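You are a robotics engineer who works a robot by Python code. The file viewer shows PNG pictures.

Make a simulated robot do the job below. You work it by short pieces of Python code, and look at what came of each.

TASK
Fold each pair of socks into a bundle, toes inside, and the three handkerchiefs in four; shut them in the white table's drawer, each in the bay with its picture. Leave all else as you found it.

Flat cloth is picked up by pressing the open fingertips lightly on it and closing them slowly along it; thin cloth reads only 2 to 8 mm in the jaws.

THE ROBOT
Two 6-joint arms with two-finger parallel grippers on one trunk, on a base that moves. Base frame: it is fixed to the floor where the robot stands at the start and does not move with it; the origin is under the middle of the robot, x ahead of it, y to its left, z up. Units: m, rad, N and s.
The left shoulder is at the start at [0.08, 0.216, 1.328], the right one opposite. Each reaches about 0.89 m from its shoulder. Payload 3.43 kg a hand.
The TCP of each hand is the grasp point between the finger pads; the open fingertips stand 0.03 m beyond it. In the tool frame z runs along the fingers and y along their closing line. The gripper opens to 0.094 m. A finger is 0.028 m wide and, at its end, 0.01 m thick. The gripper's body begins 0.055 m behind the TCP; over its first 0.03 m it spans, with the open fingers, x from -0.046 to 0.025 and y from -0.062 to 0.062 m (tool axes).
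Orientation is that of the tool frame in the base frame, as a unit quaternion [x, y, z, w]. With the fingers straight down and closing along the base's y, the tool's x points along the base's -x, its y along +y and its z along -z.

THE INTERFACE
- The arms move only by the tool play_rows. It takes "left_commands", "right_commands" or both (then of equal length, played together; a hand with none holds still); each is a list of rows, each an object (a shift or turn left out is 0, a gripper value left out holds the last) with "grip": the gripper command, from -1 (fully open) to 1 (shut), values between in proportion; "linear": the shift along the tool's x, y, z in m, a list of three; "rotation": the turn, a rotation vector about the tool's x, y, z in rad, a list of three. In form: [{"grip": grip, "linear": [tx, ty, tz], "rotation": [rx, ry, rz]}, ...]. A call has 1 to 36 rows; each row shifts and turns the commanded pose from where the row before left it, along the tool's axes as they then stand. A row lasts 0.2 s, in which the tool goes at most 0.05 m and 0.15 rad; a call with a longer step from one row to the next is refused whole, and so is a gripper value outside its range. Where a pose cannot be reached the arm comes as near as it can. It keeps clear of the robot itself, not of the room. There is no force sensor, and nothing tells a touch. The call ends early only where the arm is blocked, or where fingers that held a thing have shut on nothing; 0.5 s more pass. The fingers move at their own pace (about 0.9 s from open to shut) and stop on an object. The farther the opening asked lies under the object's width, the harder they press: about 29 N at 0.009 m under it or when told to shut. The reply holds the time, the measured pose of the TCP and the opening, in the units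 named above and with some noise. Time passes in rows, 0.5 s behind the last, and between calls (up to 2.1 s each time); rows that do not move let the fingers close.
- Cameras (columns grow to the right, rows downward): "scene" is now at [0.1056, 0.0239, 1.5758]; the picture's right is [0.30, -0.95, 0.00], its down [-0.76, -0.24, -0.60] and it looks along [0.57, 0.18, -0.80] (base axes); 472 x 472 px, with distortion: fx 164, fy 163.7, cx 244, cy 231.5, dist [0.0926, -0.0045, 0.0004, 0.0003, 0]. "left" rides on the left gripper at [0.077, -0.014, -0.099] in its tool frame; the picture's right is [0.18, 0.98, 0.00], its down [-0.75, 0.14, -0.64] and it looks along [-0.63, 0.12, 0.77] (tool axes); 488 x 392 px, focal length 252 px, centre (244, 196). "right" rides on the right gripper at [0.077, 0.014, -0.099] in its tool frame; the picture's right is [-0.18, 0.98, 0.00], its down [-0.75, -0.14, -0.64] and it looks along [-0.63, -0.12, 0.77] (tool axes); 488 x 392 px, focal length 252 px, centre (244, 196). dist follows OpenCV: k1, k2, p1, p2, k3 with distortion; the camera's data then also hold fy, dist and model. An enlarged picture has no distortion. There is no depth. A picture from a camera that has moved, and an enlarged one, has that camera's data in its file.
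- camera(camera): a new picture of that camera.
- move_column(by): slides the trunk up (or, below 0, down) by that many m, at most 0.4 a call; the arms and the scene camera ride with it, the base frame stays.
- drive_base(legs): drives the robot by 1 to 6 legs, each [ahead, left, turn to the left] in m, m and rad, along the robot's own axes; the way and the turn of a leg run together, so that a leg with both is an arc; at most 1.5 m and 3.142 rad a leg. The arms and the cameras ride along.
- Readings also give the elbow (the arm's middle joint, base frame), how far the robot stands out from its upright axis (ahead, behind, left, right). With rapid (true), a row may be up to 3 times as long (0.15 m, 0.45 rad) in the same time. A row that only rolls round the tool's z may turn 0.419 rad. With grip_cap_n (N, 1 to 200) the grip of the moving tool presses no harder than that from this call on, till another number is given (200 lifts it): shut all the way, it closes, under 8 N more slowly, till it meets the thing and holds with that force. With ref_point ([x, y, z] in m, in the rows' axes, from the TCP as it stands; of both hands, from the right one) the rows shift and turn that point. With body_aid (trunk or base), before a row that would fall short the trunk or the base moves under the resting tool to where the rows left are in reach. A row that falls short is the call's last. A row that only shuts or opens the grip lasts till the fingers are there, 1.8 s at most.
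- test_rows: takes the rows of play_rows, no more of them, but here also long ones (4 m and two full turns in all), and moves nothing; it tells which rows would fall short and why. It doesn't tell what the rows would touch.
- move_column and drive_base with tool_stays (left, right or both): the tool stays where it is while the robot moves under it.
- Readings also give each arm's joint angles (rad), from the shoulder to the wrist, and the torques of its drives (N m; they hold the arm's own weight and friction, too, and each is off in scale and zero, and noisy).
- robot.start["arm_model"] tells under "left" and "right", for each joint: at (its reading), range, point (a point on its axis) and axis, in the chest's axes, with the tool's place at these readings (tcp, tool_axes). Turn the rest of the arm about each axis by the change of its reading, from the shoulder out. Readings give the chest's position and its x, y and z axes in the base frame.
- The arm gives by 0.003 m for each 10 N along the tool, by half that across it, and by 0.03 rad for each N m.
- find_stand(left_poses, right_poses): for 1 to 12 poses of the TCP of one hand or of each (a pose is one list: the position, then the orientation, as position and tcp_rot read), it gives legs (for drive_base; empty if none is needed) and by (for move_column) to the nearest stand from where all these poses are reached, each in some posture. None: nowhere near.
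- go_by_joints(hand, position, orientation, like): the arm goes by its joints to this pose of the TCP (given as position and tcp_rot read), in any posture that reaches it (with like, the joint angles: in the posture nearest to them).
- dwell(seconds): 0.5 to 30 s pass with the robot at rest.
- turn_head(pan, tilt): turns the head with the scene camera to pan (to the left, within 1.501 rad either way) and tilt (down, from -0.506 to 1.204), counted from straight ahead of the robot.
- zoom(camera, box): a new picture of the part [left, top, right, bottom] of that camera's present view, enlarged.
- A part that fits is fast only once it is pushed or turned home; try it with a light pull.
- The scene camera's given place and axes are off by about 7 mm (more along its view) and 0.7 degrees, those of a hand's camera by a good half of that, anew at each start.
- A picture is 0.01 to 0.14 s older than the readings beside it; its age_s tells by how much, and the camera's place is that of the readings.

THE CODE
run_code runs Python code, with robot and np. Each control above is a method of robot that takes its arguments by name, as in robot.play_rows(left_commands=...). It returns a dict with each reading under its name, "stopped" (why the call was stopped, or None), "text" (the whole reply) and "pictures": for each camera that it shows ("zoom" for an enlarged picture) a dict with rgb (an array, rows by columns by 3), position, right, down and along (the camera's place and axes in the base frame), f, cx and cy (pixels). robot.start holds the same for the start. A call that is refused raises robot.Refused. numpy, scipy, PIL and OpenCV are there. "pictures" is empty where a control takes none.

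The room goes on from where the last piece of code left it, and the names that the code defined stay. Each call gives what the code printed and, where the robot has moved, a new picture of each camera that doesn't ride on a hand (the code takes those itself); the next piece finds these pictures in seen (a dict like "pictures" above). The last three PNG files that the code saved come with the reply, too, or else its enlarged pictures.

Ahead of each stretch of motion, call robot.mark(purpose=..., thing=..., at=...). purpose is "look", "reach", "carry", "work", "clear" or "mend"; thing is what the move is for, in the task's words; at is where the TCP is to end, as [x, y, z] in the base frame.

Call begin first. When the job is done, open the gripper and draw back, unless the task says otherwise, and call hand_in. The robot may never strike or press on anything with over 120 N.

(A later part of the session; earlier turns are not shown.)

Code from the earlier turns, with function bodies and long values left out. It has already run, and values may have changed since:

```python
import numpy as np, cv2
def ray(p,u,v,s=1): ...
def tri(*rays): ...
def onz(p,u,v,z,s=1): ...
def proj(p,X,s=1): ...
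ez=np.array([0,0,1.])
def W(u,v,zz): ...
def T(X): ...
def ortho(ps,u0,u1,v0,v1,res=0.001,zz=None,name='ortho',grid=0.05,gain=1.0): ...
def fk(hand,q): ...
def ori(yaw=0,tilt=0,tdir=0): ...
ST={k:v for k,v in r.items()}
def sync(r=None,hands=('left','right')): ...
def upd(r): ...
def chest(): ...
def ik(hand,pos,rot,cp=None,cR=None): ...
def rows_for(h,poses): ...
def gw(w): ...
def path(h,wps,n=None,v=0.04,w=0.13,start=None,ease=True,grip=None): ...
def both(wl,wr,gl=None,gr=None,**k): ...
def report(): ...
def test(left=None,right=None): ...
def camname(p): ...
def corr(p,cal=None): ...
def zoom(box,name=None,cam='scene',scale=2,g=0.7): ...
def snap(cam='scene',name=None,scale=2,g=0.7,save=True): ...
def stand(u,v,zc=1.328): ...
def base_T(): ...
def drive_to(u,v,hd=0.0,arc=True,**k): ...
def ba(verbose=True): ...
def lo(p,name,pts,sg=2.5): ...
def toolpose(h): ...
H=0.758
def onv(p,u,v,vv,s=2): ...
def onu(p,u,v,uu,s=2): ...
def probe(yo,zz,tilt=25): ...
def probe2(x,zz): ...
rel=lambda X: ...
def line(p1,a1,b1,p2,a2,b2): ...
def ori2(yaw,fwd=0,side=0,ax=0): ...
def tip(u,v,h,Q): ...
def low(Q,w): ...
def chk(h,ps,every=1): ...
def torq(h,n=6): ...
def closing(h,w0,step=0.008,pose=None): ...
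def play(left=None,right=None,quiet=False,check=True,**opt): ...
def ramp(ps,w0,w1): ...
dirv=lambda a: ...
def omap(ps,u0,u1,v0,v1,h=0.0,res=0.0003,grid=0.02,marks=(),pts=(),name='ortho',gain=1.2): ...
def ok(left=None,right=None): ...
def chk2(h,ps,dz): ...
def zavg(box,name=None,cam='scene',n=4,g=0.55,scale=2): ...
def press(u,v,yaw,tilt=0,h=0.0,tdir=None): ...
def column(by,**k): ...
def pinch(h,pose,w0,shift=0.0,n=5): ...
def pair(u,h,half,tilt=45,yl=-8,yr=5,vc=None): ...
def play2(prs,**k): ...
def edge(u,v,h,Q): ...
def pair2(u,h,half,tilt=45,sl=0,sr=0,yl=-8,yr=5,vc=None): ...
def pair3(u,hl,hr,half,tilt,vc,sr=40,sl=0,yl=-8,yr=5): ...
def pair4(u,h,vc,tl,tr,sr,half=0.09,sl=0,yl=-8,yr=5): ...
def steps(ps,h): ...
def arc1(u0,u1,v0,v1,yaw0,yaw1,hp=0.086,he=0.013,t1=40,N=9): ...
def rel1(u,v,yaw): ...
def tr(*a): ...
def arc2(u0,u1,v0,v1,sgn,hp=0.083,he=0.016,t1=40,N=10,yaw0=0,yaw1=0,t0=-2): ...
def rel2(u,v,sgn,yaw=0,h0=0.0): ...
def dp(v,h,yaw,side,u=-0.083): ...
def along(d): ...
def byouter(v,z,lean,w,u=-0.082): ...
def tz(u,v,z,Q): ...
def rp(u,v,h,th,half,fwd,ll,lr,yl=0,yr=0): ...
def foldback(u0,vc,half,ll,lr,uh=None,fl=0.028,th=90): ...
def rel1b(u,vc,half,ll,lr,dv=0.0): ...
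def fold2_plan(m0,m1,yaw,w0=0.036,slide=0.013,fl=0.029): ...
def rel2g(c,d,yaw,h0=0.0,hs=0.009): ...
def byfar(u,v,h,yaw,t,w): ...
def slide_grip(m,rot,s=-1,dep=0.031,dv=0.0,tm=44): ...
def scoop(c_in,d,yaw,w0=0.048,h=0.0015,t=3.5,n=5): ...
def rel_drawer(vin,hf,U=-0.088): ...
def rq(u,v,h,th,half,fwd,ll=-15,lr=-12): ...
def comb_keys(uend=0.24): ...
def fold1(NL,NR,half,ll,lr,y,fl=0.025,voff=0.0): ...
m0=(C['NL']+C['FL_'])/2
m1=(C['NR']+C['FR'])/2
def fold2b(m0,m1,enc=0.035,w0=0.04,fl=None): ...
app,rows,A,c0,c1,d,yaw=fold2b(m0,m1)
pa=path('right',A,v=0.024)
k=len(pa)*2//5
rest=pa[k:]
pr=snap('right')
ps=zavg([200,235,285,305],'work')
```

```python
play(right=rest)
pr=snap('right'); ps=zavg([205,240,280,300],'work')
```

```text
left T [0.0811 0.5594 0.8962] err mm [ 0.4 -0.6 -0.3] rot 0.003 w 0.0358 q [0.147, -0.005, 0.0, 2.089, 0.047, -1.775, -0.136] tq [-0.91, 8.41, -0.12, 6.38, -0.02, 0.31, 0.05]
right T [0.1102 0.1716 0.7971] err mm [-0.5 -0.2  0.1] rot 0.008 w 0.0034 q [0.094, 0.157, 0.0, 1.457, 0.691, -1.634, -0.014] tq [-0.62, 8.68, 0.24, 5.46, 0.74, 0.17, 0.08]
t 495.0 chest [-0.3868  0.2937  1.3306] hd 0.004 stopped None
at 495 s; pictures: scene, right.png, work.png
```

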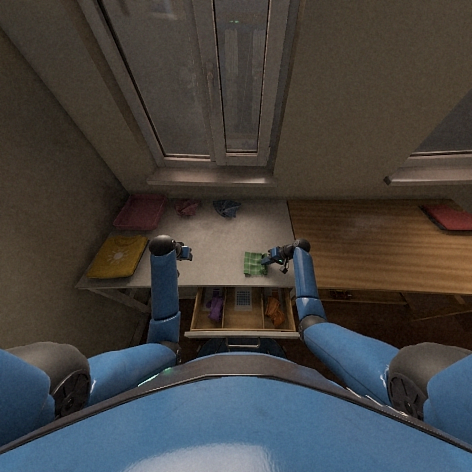

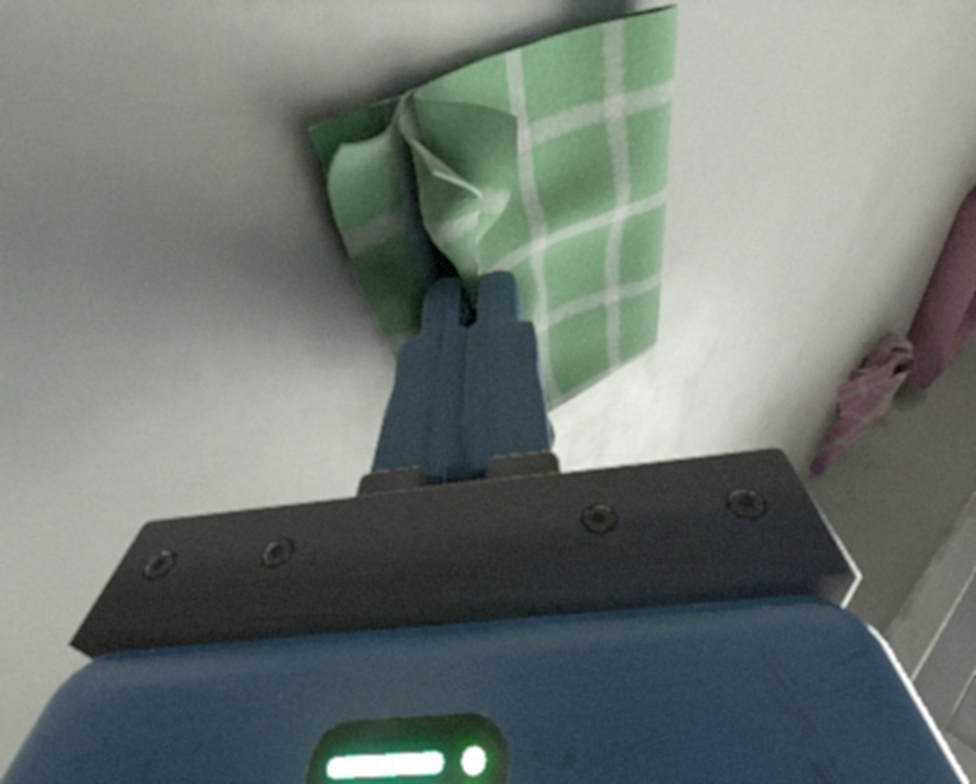

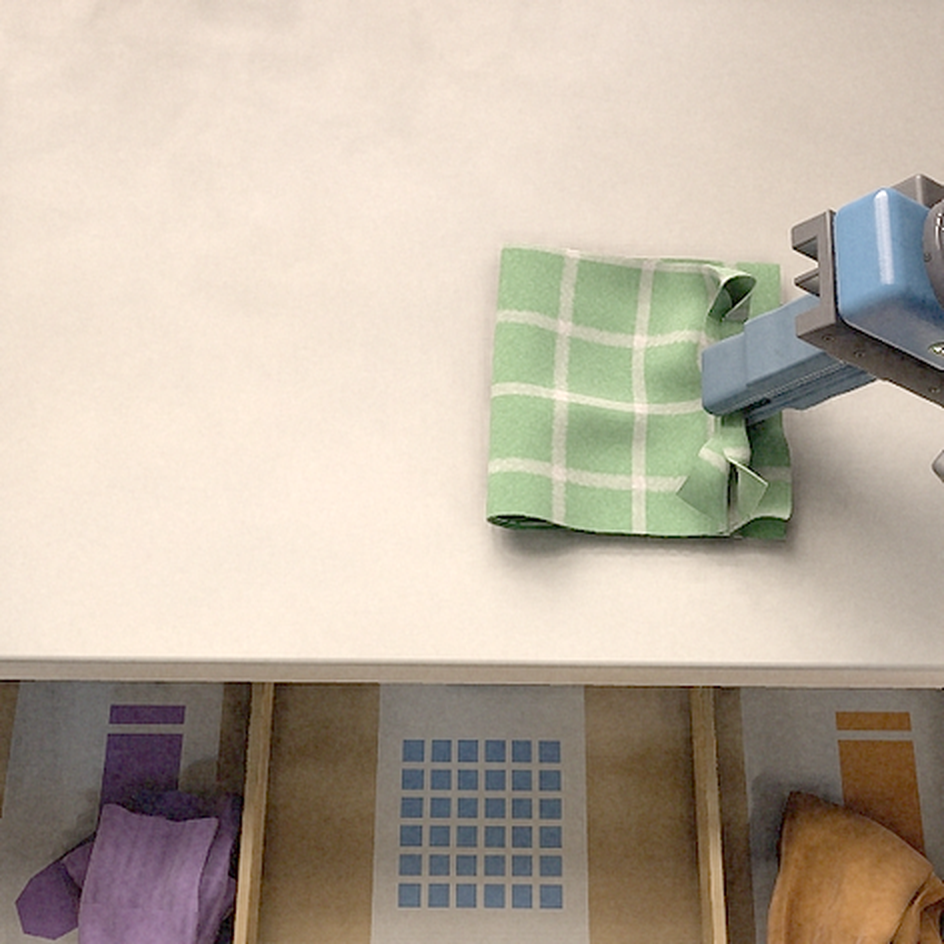

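```python
def rel2h(c,d,yaw,hs=0.009,far=0.046):
    az=np.degrees(np.arctan2(d[1],d[0]))
    s=[(0,0.019,33,0.036),(0,0.019,26,None),(-0.002,0.016,18,None),(-0.003,0.012,10,None),(0.008,hs+0.0005,5,None),(0.026,hs,3,None),(far,hs,3,None),(far+0.006,0.02,3,None),(far,0.04,3,0.049)]
    return [[*tip(*(c+dv*d),h,ori(yaw,t,az+180)),None if w is None else gw(w)] for dv,h,t,w in s]
rr=rel2h(c1,d,yaw)
robot.mark(purpose='work',thing='green handkerchief',at=list(rr[-1][0]))
print(steps(rr,'right'))
play(right=rr)
pr=snap('right'); ps=zavg([225,240,280,290],'work')
```

```text
(np.float64(0.02088061301782112), 0.13962634015954636)
left T [0.0811 0.5594 0.8962] err mm [ 0.4 -0.6 -0.3] rot 0.003 w 0.0358 q [0.147, -0.005, 0.0, 2.089, 0.047, -1.775, -0.136] tq [-0.89, 8.34, -0.12, 6.5, -0.01, 0.32, 0.05]
right T [0.1091 0.1436 0.8282] err mm [-0.5  0.   0.2] rot 0.007 w 0.0494 q [-0.127, 0.182, 0.0, 1.67, 0.052, -1.836, 0.182] tq [-0.11, 10.47, 0.2, 5.26, 0.08, 0.14, 0.04]
t 497.4 chest [-0.3868  0.2936  1.3306] hd 0.004 stopped None
at 497 s; pictures: scene, right.png, work.png
```

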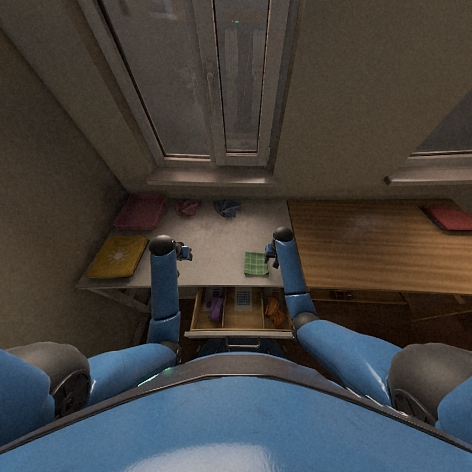

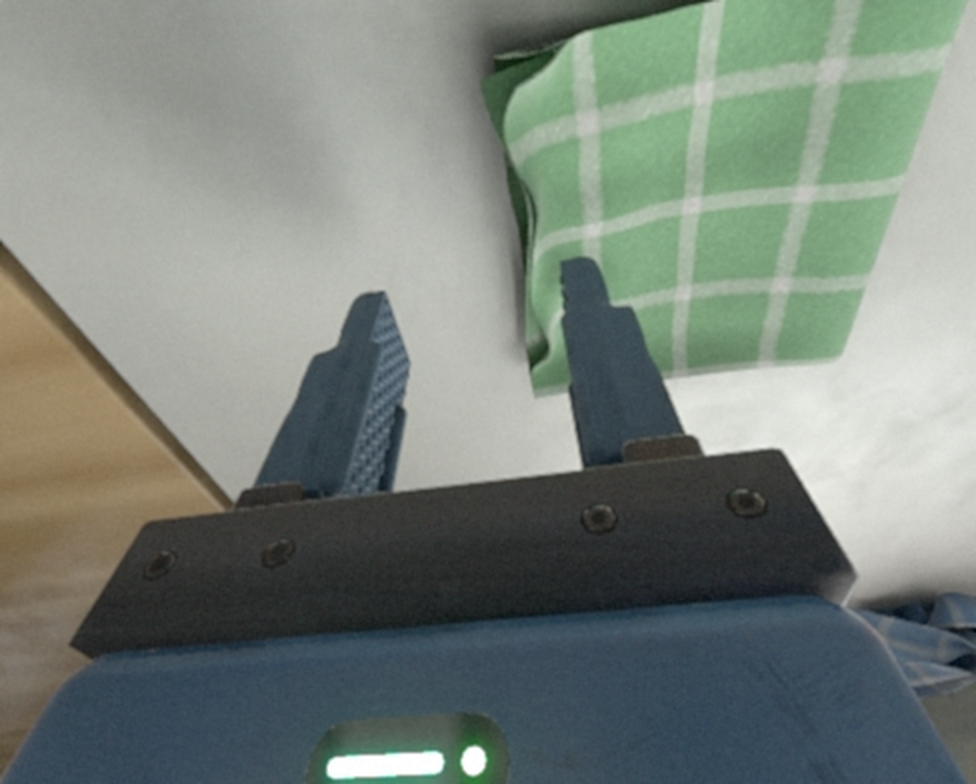

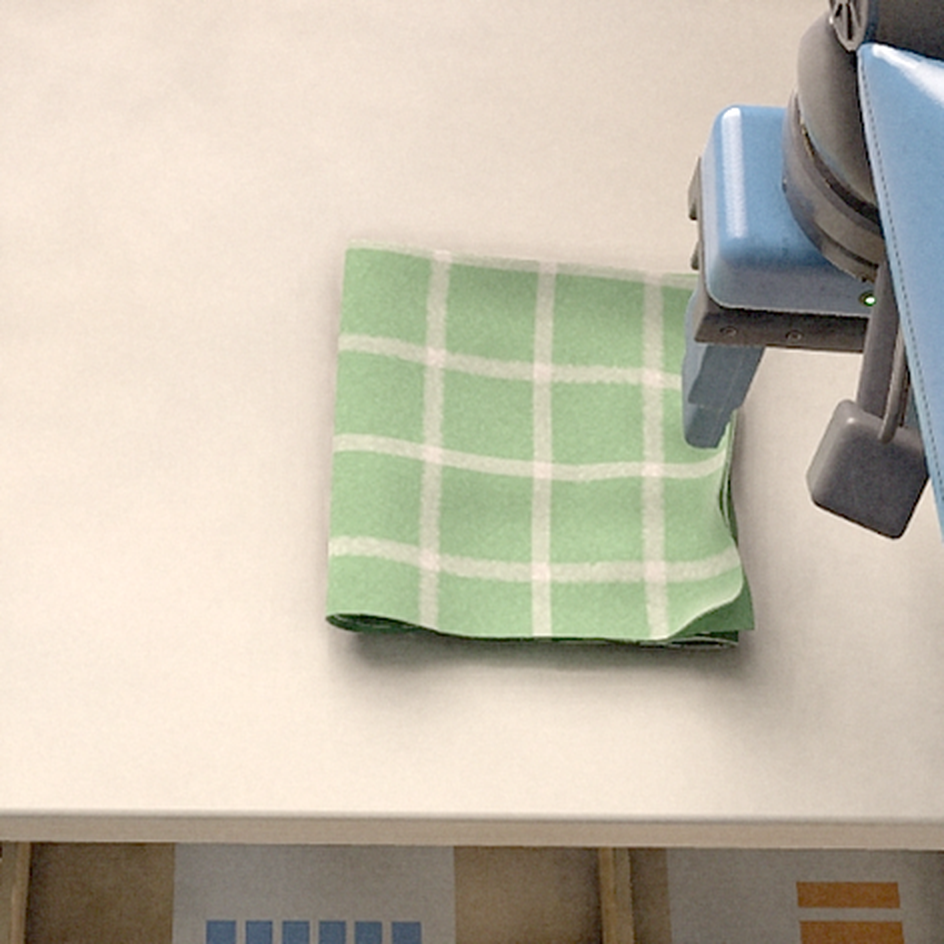

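```python
for nm,(x,y) in dict(NRlow=(496,56),NRup=(481,81),mid=(525,250),FR=(533,396),FLs=(840,356)).items():
    print(nm,[T(onz(pr,x,y,H+h,2))[:2].round(4) for h in (0.001,0.008)])
for nm,(x,y) in dict(NL=(327,620),FL=(347,243),NRlow=(738,645),NRup=(753,629),mid=(738,420)).items():
    print(nm,[T(onz(ps,x,y,H+h,2))[:2].round(4) for h in (0.001,0.008)])
c_in=np.array([0.112,0.159+0.046]); dd=np.array([0.04,1]); dd/=np.linalg.norm(dd)
app,rows,P=scoop(c_in,dd,-2.3,w0=0.049)
f=omap([pr],0.02,0.2,0.12,0.32,0.002,marks=[(rows[0][:2],0.049)])
```

```text
NRlow [array([0.0501, 0.1645]), array([0.0493, 0.1642])]
NRup [array([0.0551, 0.159 ]), array([0.0541, 0.159 ])]
mid [array([0.109 , 0.1627]), array([0.1057, 0.1624])]
FR [array([0.1772, 0.1544]), array([0.1711, 0.1546])]
FLs [array([0.1897, 0.2877]), array([0.1831, 0.2823])]
NL [array([0.0573, 0.2857]), array([0.0544, 0.2858])]
FL [array([0.1864, 0.28  ]), array([0.1825, 0.2801])]
NRlow [array([0.0507, 0.1627]), array([0.0479, 0.1638])]
NRup [array([0.0557, 0.1578]), array([0.0529, 0.1589])]
mid [array([0.1243, 0.1568]), array([0.1209, 0.158 ])]
at 497 s; pictures: ortho.png
```

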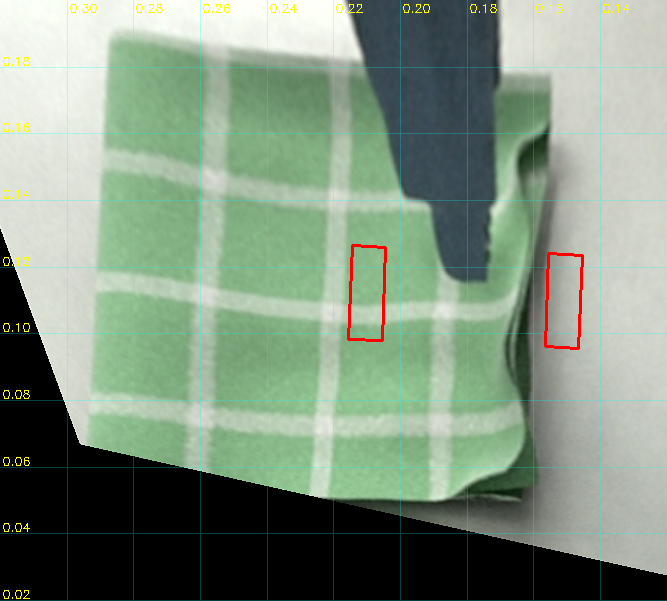

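```python
robot.mark(purpose='reach',thing='green handkerchief',at=list(rows[0][0]))
pa=path('right',[tip(0.111,0.172,0.032,ori(-2.3,3.3,88))]+app,v=0.025)
print(steps(pa+rows,'right'))
play(right=pa+rows)
U=-0.088
def carry_wps(c_in,yaw):
    return [tip(c_in[0]-0.008,c_in[1]+0.004,0.035,ori(yaw,8,90)),tip(0.06,0.237,0.085,ori(yaw*0.7,16,90)),tip(0.0,0.272,0.105,ori(yaw*0.3,22,90)),tip(-0.068,0.308,0.09,ori(0,26,90)),dp(0.34,0.02,0,28,U)]
wp=carry_wps(c_in,-2.3)
robot.mark(purpose='carry',thing='green handkerchief',at=list(dp(0.269,-0.095,0,21,U)[0]))
play(right=path('right',wp,v=0.028))
pr=snap('right'); ps=zavg([215,265,275,325],'work')
```

```text
(np.float64(0.018015797659425178), 0.004140417335404443)
left T [0.0807 0.5594 0.8964] err mm [ 0.  -0.6 -0.1] rot 0.001 w 0.0358 q [0.147, -0.005, 0.0, 2.089, 0.047, -1.775, -0.136] tq [-0.85, 8.32, -0.04, 6.49, 0.0, 0.3, 0.06]
right T [0.1121 0.1971 0.7923] err mm [ 0.4 -0.6  2.9] rot 0.007 w 0.0106 q [-0.246, 0.206, 0.0, 1.522, 0.056, -1.705, 0.295] tq [-0.54, 8.98, -0.26, 3.63, 0.3, 0.3, 0.13]
t 500.8 chest [-0.3876  0.2937  1.3306] hd 0.004 stopped None
left T [0.0812 0.5595 0.8961] err mm [ 0.4 -0.5 -0.4] rot 0.003 w 0.0358 q [0.147, -0.005, 0.0, 2.089, 0.047, -1.775, -0.136] tq [-0.69, 8.25, -0.12, 6.37, 0.02, 0.31, 0.05]
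right T [-0.0884  0.3256  0.8036] err mm [-0.4 -0.3 -0.9] rot 0.009 w 0.0062 q [-0.607, -0.251, 0.0, 1.986, 0.389, -1.45, 0.621] tq [-0.53, 2.9, -0.46, 5.85, 0.44, 0.55, 0.05]
t 503.9 chest [-0.3868  0.2939  1.3306] hd 0.004 stopped None
at 504 s; pictures: scene, right.png, work.png
```

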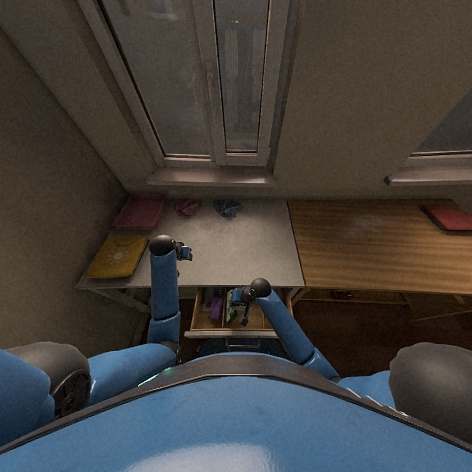

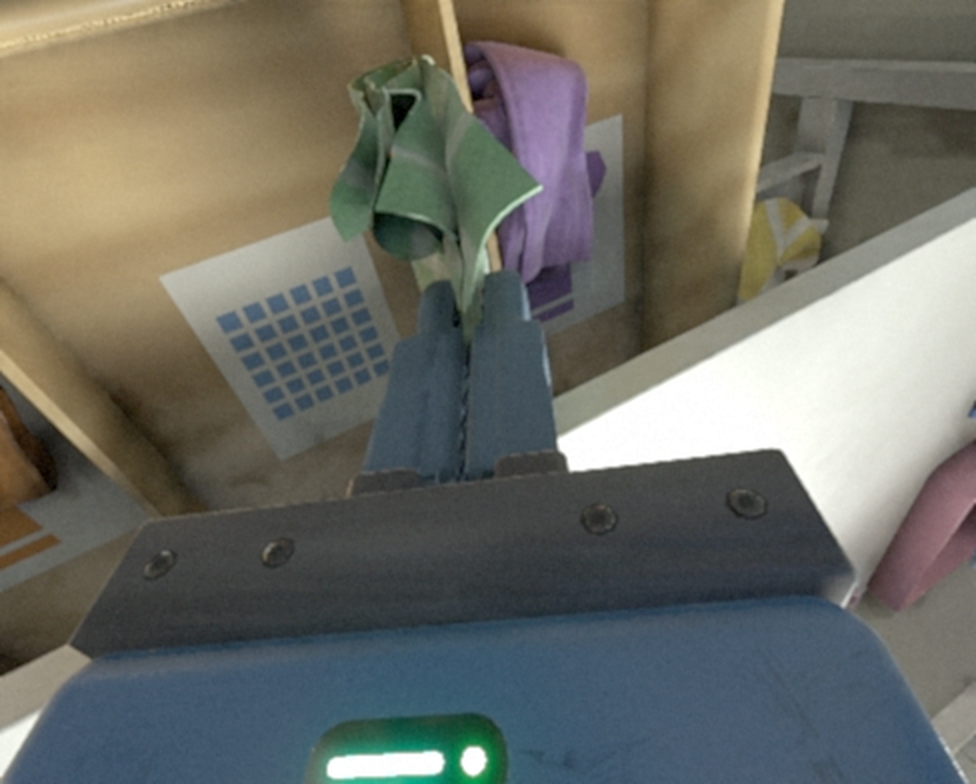

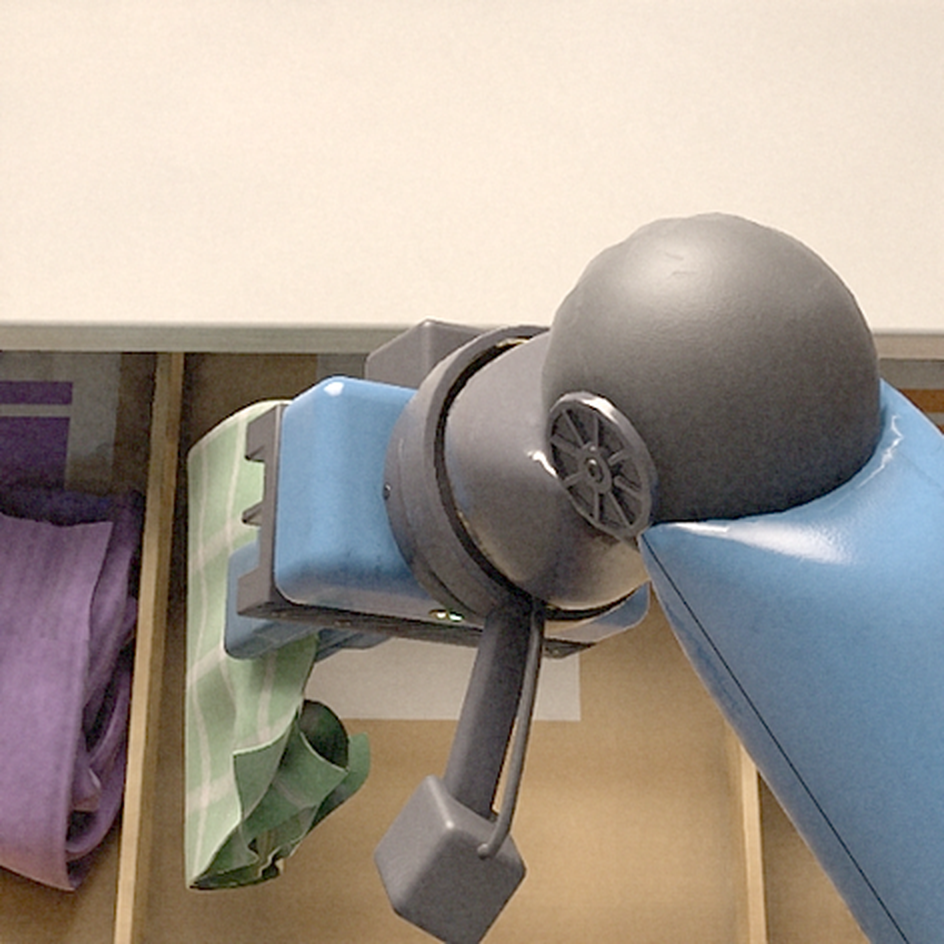

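```python
print(tr((pr,430,58),(ps,192,886)),tr((pr,541,188),(ps,233,755)),tr((pr,346,240),(ps,366,735)))
for h in (-0.05,-0.06,-0.07): print(h,T(onz(ps,190,880,H+h,2)),T(onz(ps,188,460,H+h,2)))
```

```text
(array([-0.151,  0.361,  0.725]), 0.0016) (array([-0.134,  0.344,  0.813]), 0.0005) (array([-0.121,  0.311,  0.769]), 0.0005)
-0.05 [-0.149   0.3625  0.708 ] [-0.0282  0.3713  0.708 ]
-0.06 [-0.1476  0.3634  0.698 ] [-0.0254  0.3722  0.698 ]
-0.07 [-0.1462  0.3642  0.688 ] [-0.0226  0.3731  0.688 ]
at 504 s; pictures: none, as the robot has not moved
```

```python
def lay_wps(dv=0.006,dh=0.0):
    return [dp(v+dv,h+dh,0,l,U) for v,h,l in ((0.334,-0.012,28),(0.32,-0.028,28),(0.297,-0.048,27),(0.275,-0.073,25),(0.263,-0.09,22),(0.261,-0.095,21))]
play(right=path('right',lay_wps(),v=0.02))
pr=snap('right'); ps=zavg([215,275,270,330],'work')
```

```text
left T [0.0811 0.5595 0.8962] err mm [ 0.3 -0.5 -0.3] rot 0.001 w 0.0358 q [0.147, -0.005, 0.0, 2.089, 0.047, -1.775, -0.136] tq [-0.81, 8.35, -0.05, 6.39, 0.0, 0.31, 0.05]
right T [-0.0875  0.2551  0.6909] err mm [ 0.5 -1.1 -0.1] rot 0.007 w 0.0062 q [-0.44, -0.283, 0.0, 1.686, 0.342, -1.255, 0.36] tq [-0.67, 2.33, -0.01, 5.43, 0.23, 0.17, 0.11]
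t 506.2 chest [-0.3869  0.2938  1.3306] hd 0.004 stopped None
at 506 s; pictures: scene, right.png, work.png
```

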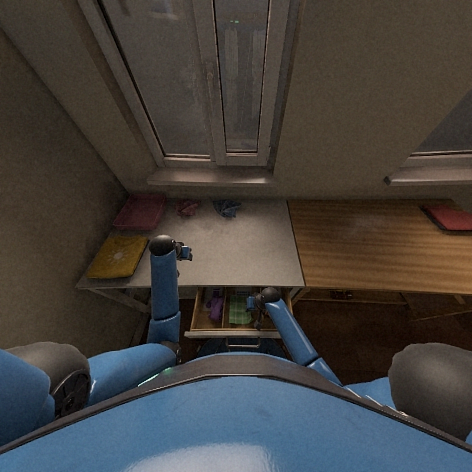

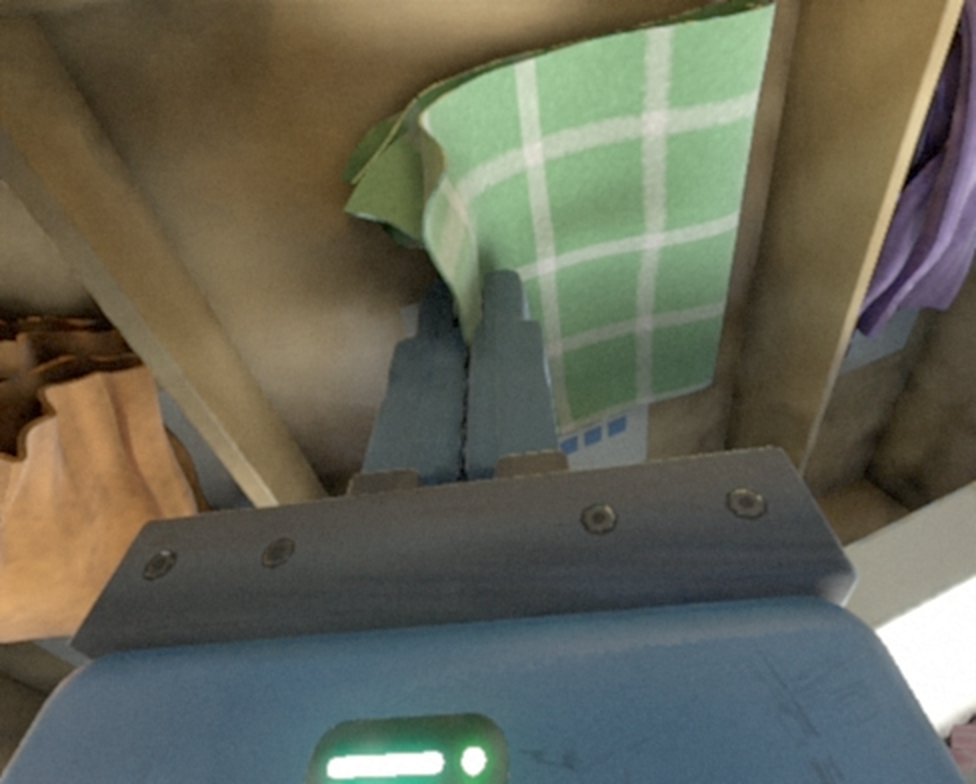

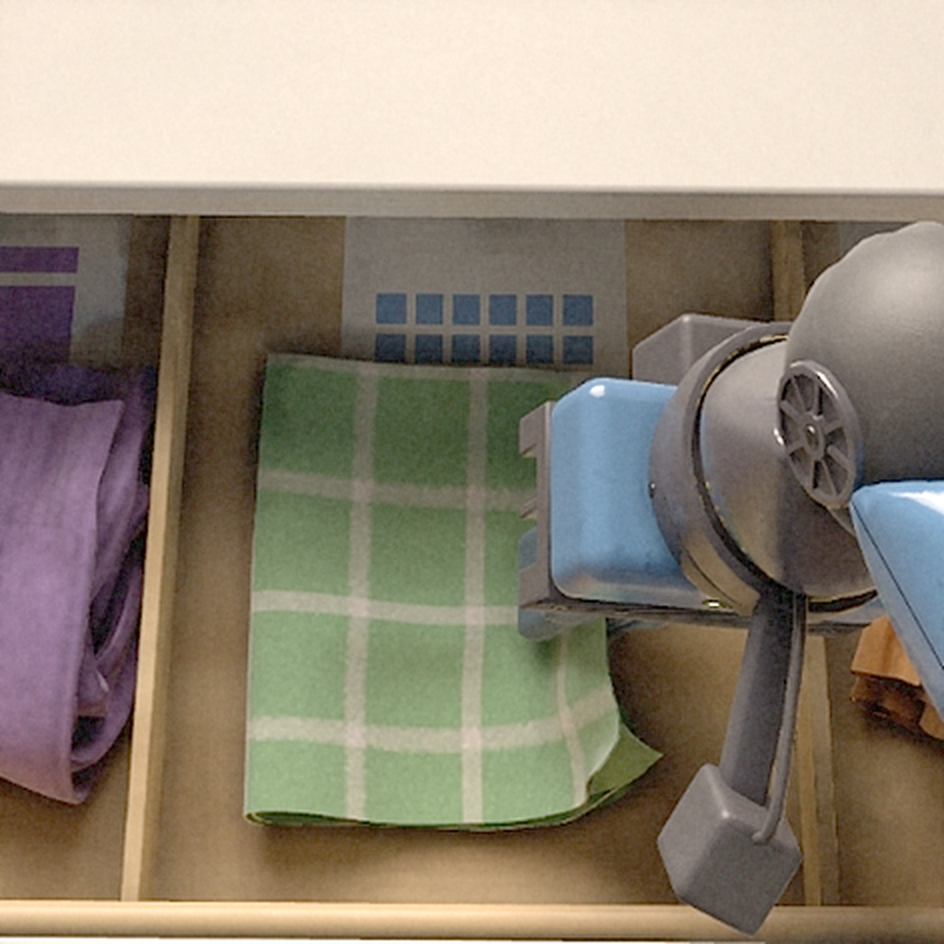

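```python
def rel_bay(v0=0.267,dh=0.0,vend=0.231):
    s=[(v0,-0.092,17,0.036),(v0,-0.092,12,None),(v0+0.001,-0.094,7,None),(v0,-0.098,2,None),(v0-0.012,-0.099,0,None),(v0-0.025,-0.099,-2,None),(vend,-0.099,-3,None),(vend,-0.099,-3,None),(vend,-0.088,-3,None),(vend+0.002,-0.07,-2,None)]
    return [[*dp(v,h+dh,0,l,U),None if w is None else gw(w)] for v,h,l,w in s]
rr=rel_bay()
robot.mark(purpose='clear',thing='green handkerchief',at=list(rr[-1][0]))
print(steps(rr,'right'))
play(right=rr)
pr=snap('right'); ps=zavg([215,275,270,330],'work')
```

```text
(np.float64(0.018083251068857224), 0.08726646259971649)
left T [0.081  0.5594 0.8962] err mm [ 0.2 -0.6 -0.3] rot 0.001 w 0.0358 q [0.147, -0.005, 0.0, 2.089, 0.047, -1.775, -0.136] tq [-0.87, 8.31, -0.07, 6.49, -0.01, 0.27, 0.05]
right T [-0.0878  0.2331  0.7183] err mm [ 0.2 -0.9  0.3] rot 0.007 w 0.0362 q [-0.637, -0.225, 0.0, 1.768, -0.033, -1.562, 0.641] tq [-0.13, 3.34, -0.33, 5.21, 0.0, 0.18, 0.01]
t 508.5 chest [-0.3871  0.2938  1.3306] hd 0.004 stopped None
at 509 s; pictures: scene, right.png, work.png
```

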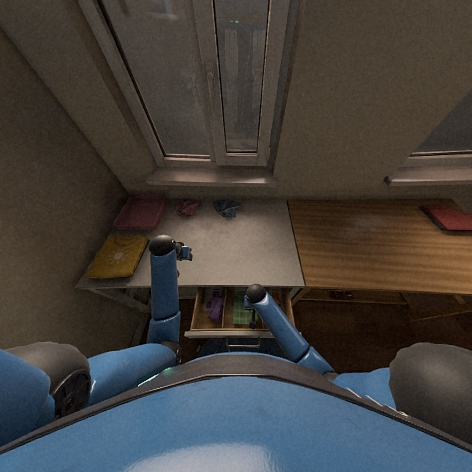

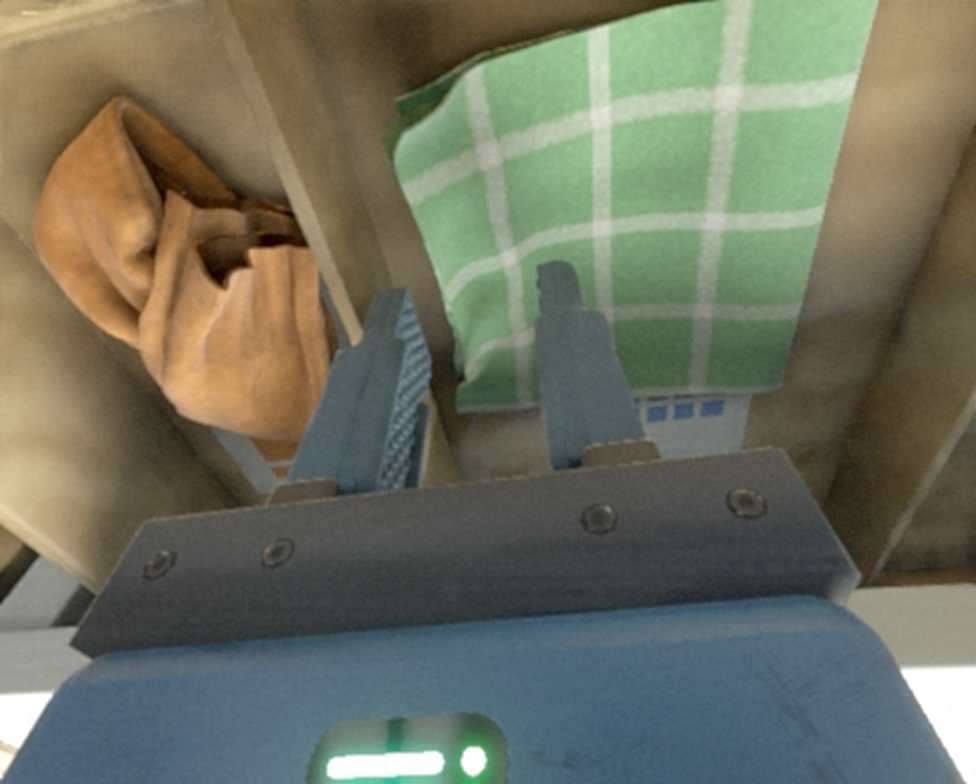

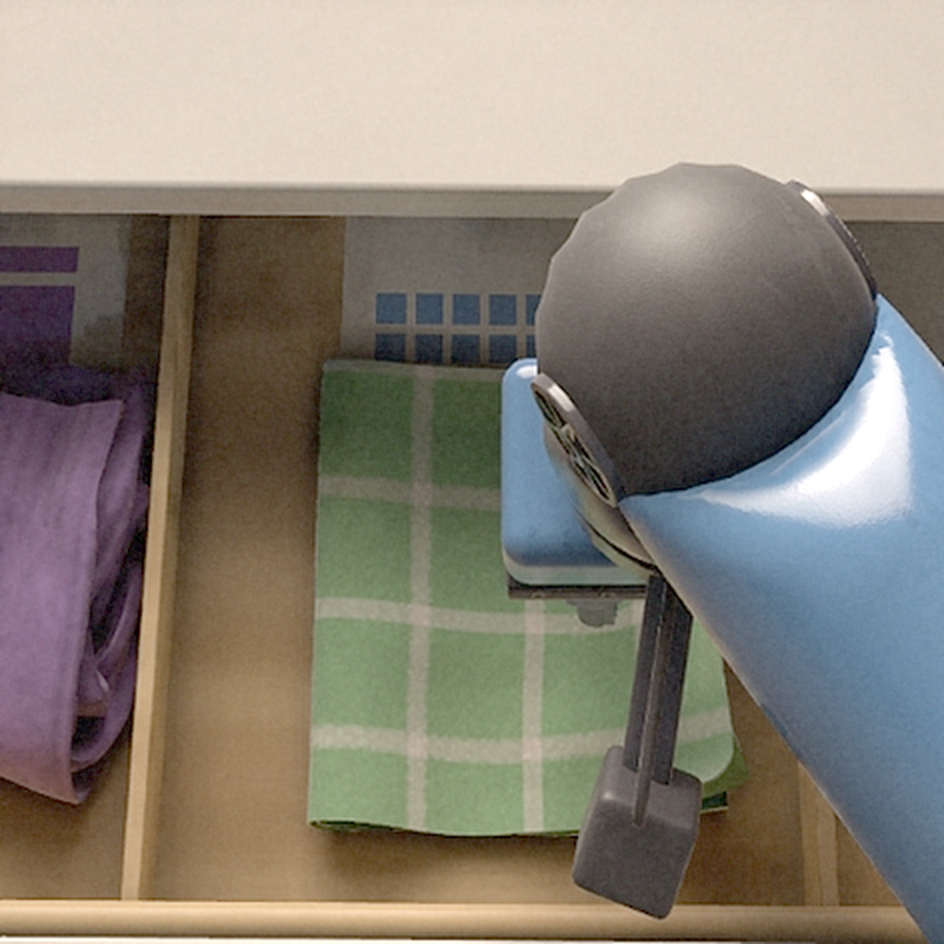

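```python
pb=zavg([207,190,247,230],'blue',n=8,g=0.6)
pp=zavg([168,190,208,230],'pink',n=8,g=0.6)
f=omap([pb],0.40,0.62,0.27,0.56,0.005,name='ortho')
```

```text
at 509 s; pictures: blue.png, pink.png, ortho.png
```

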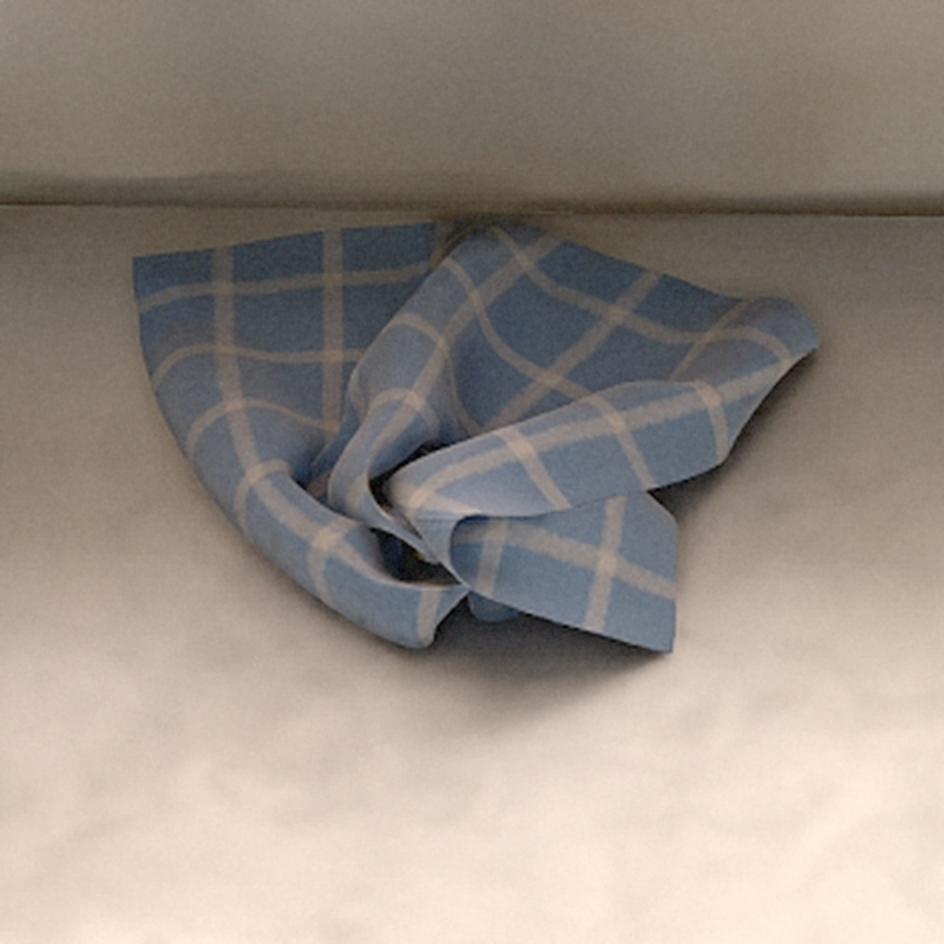

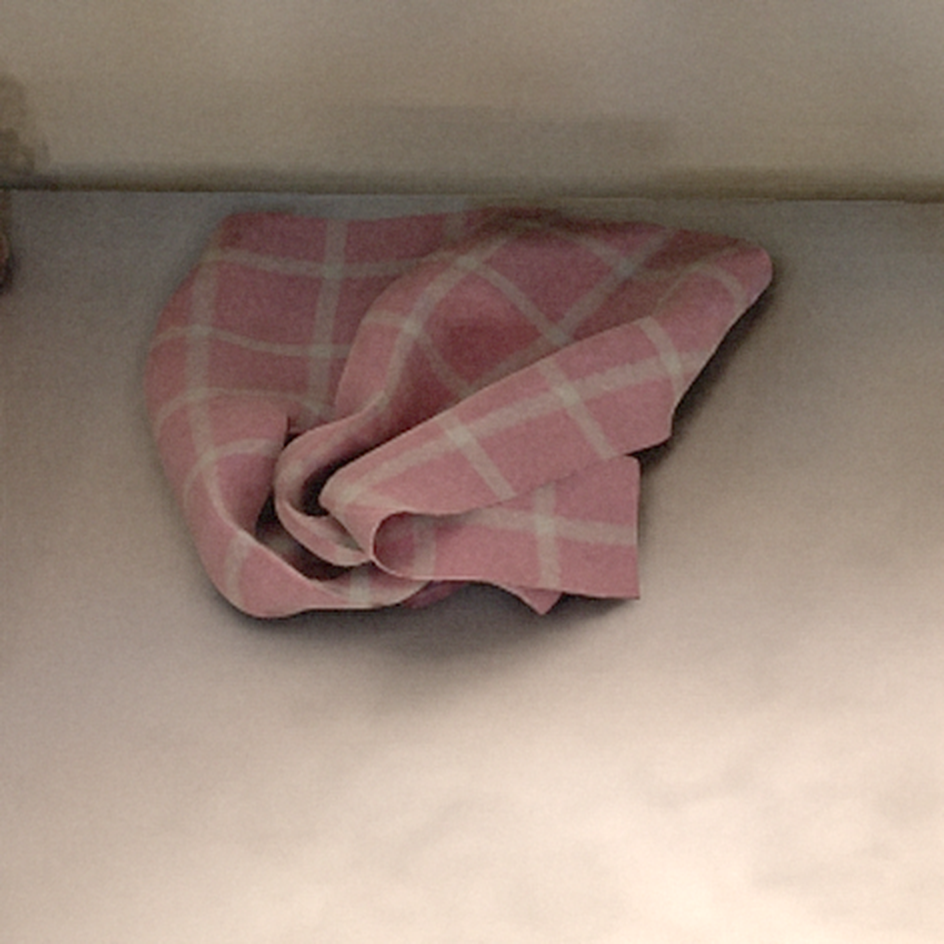

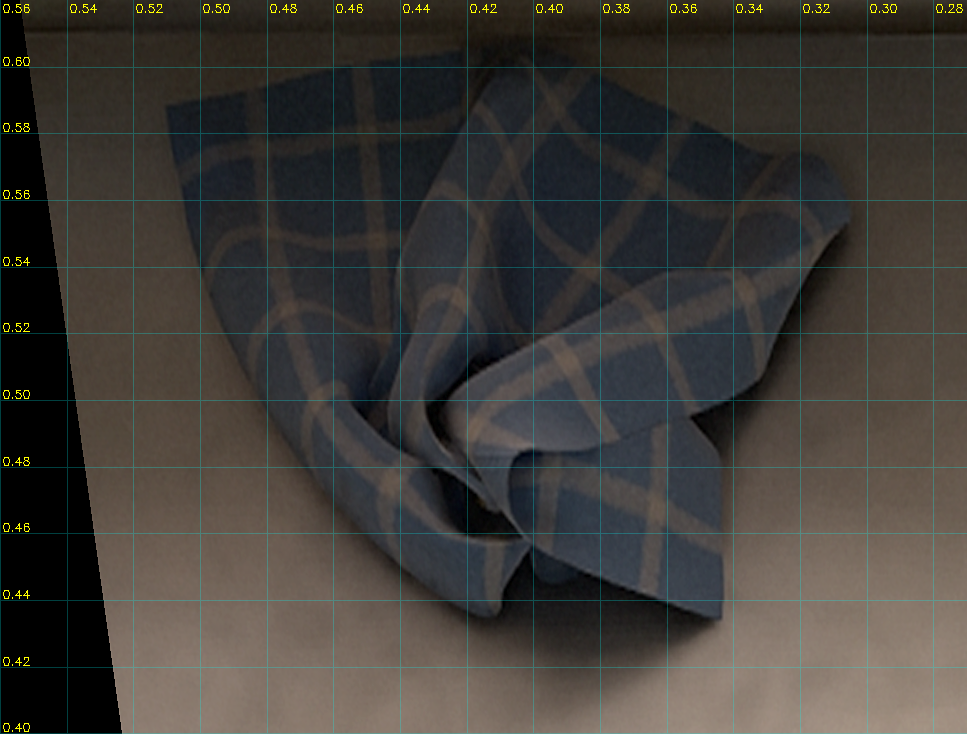

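```python
pc=zavg([200,315,290,375],'chest',n=3)
print(T(pc['position']))
print({k:v for k,v in ST.items() if 'stand' in k or 'out' in k})
```

```text
[-0.2728  0.2912  1.5713]
{'stands out': [0.5, 0.36, 0.36, 0.35], "left joints allow a turn about the tool's z of": [2.793, -3.142], "right joints allow a turn about the tool's z of": [2.269, -3.491], 'right hand out of reach, approached as far as the arm can': 'row 8 (row 8: joint 5 at its end (1 is at the shoulder); short by 0.01 m and 0.017 rad)'}
at 509 s; pictures: chest.png
```

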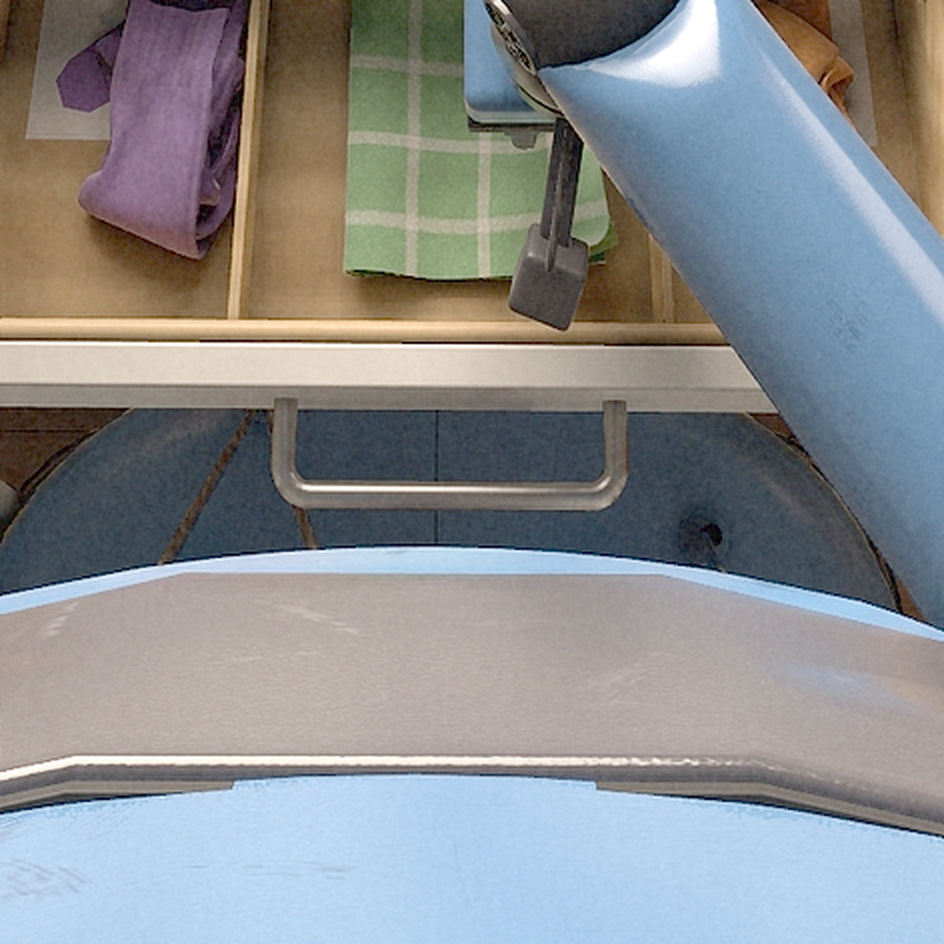

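```python
print('handle',T(onz(pc,430,509,0.688,2)),'chest ray',[T(onz(pc,430,547,z,2)).round(3) for z in (0.69,0.87,0.92,1.2)])
def chk2(h,ps,dz):
    cp,cR=chest()
    for x in ps:
        s=ik(h,x[0],x[1],cp+dz*ez,cR); print(h,T(x[0]).round(3),s['q'][[0,1,3,4,5,6]].round(2),round(s['d'],3),'el',T(s['elbow']).round(2))
DZ=-0.18
Lp=[tip(0.45,0.427,0.065,ori(0,45,0)),press(0.474,0.425,0,45,0.003),press(0.33,0.38,0,36,0.003),press(0.18,0.33,0,25,0.003),tip(0.17,0.35,0.06,ori(20,20,0)),tip(0.28,0.40,0.06,ori(100,12,0)),tip(0.29,0.39,0.0,ori(100,0,0))]
chk2('left',Lp,DZ)
Rp=[tip(0.25,0.13,0.07,ori(67,15,0)),tip(0.27,0.23,0.0,ori(67,0,0))]
chk2('right',Rp,DZ)
```

```text
handle [-0.24    0.2965  0.688 ] chest ray [array([-0.253,  0.296,  0.69 ]), array([-0.257,  0.295,  0.87 ]), array([-0.258,  0.295,  0.92 ]), array([-0.264,  0.293,  1.2  ])]
left [0.429 0.427 0.844] [-0.14  0.8   1.1  -0.11 -1.12  0.15] 0.619 el [-0.03  0.47  0.92]
left [0.463 0.425 0.792] [-0.14  0.93  0.67 -0.13 -0.83  0.18] 0.667 el [0.   0.47 0.96]
left [0.324 0.38  0.793] [-0.25  0.56  1.44 -0.15 -1.38  0.23] 0.561 el [-0.09  0.45  0.86]
left [0.18  0.33  0.794] [-0.43  0.36  1.84 -0.18 -1.79  0.35] 0.472 el [-0.16  0.44  0.82]
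left [0.16  0.35  0.846] [-0.39  0.42  1.96 -0.14 -2.05  0.64] 0.443 el [-0.14  0.44  0.84]
left [0.274 0.4   0.847] [-0.21  0.72  1.45 -0.04 -1.96  1.93] 0.56 el [-0.05  0.46  0.9 ]
left [0.29  0.39  0.788] [-0.2   0.84  1.02 -0.   -1.86  1.94] 0.63 el [-0.02  0.45  0.94]
right [0.242 0.13  0.857] [-0.1   0.6   1.69  0.03 -2.03  1.08] 0.507 el [-0.07  0.1   0.87]
right [0.27  0.23  0.788] [-0.25  0.79  1.12  0.   -1.91  0.91] 0.616 el [-0.03  0.15  0.92]
at 509 s; pictures: none, as the robot has not moved
```

```python
Lh=tip(0.42,0.43,0.075,ori(0,45,0)); Rh=tip(0.29,0.12,0.07,ori(67,20,0))
robot.mark(purpose='reach',thing='blue handkerchief',at=list(press(0.474,0.425,0,45,0.003)[0]))
wl=[tip(0.25,0.50,0.10,ori(0,32,0)),Lh]
wr=[tip(-0.088,0.23,0.0,ori(0,2,0)),tip(-0.03,0.215,0.055,ori(12,10,0)),tip(0.13,0.17,0.075,ori(42,17,0)),Rh]
pl,pr_=both(wl,wr,gl=gw(0.07),gr=gw(0.032),v=0.045)
play(pl,pr_)
column(-0.18,tool_stays='both')
pl=snap('left'); pr=snap('right'); pg=zavg([215,300,280,365],'work',n=2)
```

```text
left T [0.399  0.4301 0.854 ] err mm [ 0.2  0.1 -0.2] rot 0.006 w 0.07 q [-0.147, 0.681, 0.0, 0.775, -0.171, -0.682, 0.237] tq [-0.82, 20.74, -0.12, 7.34, -0.09, 0.65, 0.01]
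right T [0.2793 0.1206 0.8581] err mm [-0.4  0.6  1.9] rot 0.004 w 0.0322 q [-0.079, 0.473, 0.0, 1.295, -0.031, -1.415, -1.089] tq [0.16, 14.96, -0.06, 5.61, -0.01, 0.51, 0.02]
t 511.7 chest [-0.3875  0.294   1.3306] hd 0.004 stopped None
left T [0.3998 0.4301 0.8542] err mm [ 1.   0.1 -0. ] rot 0.006 w 0.07 q [-0.147, 0.714, 0.0, 1.297, -0.113, -1.232, 0.141] tq [-0.83, 21.58, -0.07, 6.75, -0.17, 0.83, 0.08]
right T [0.2805 0.1205 0.8579] err mm [0.8 0.5 1.7] rot 0.003 w 0.0322 q [-0.079, 0.644, 0.0, 1.606, -0.033, -1.899, -1.105] tq [0.09, 15.78, 0.33, 4.81, -0.08, 0.65, 0.03]
t 514.9 chest [-0.3866  0.2938  1.1478] hd 0.004 stopped None
at 515 s; pictures: scene, left.png, right.png, work.png
```

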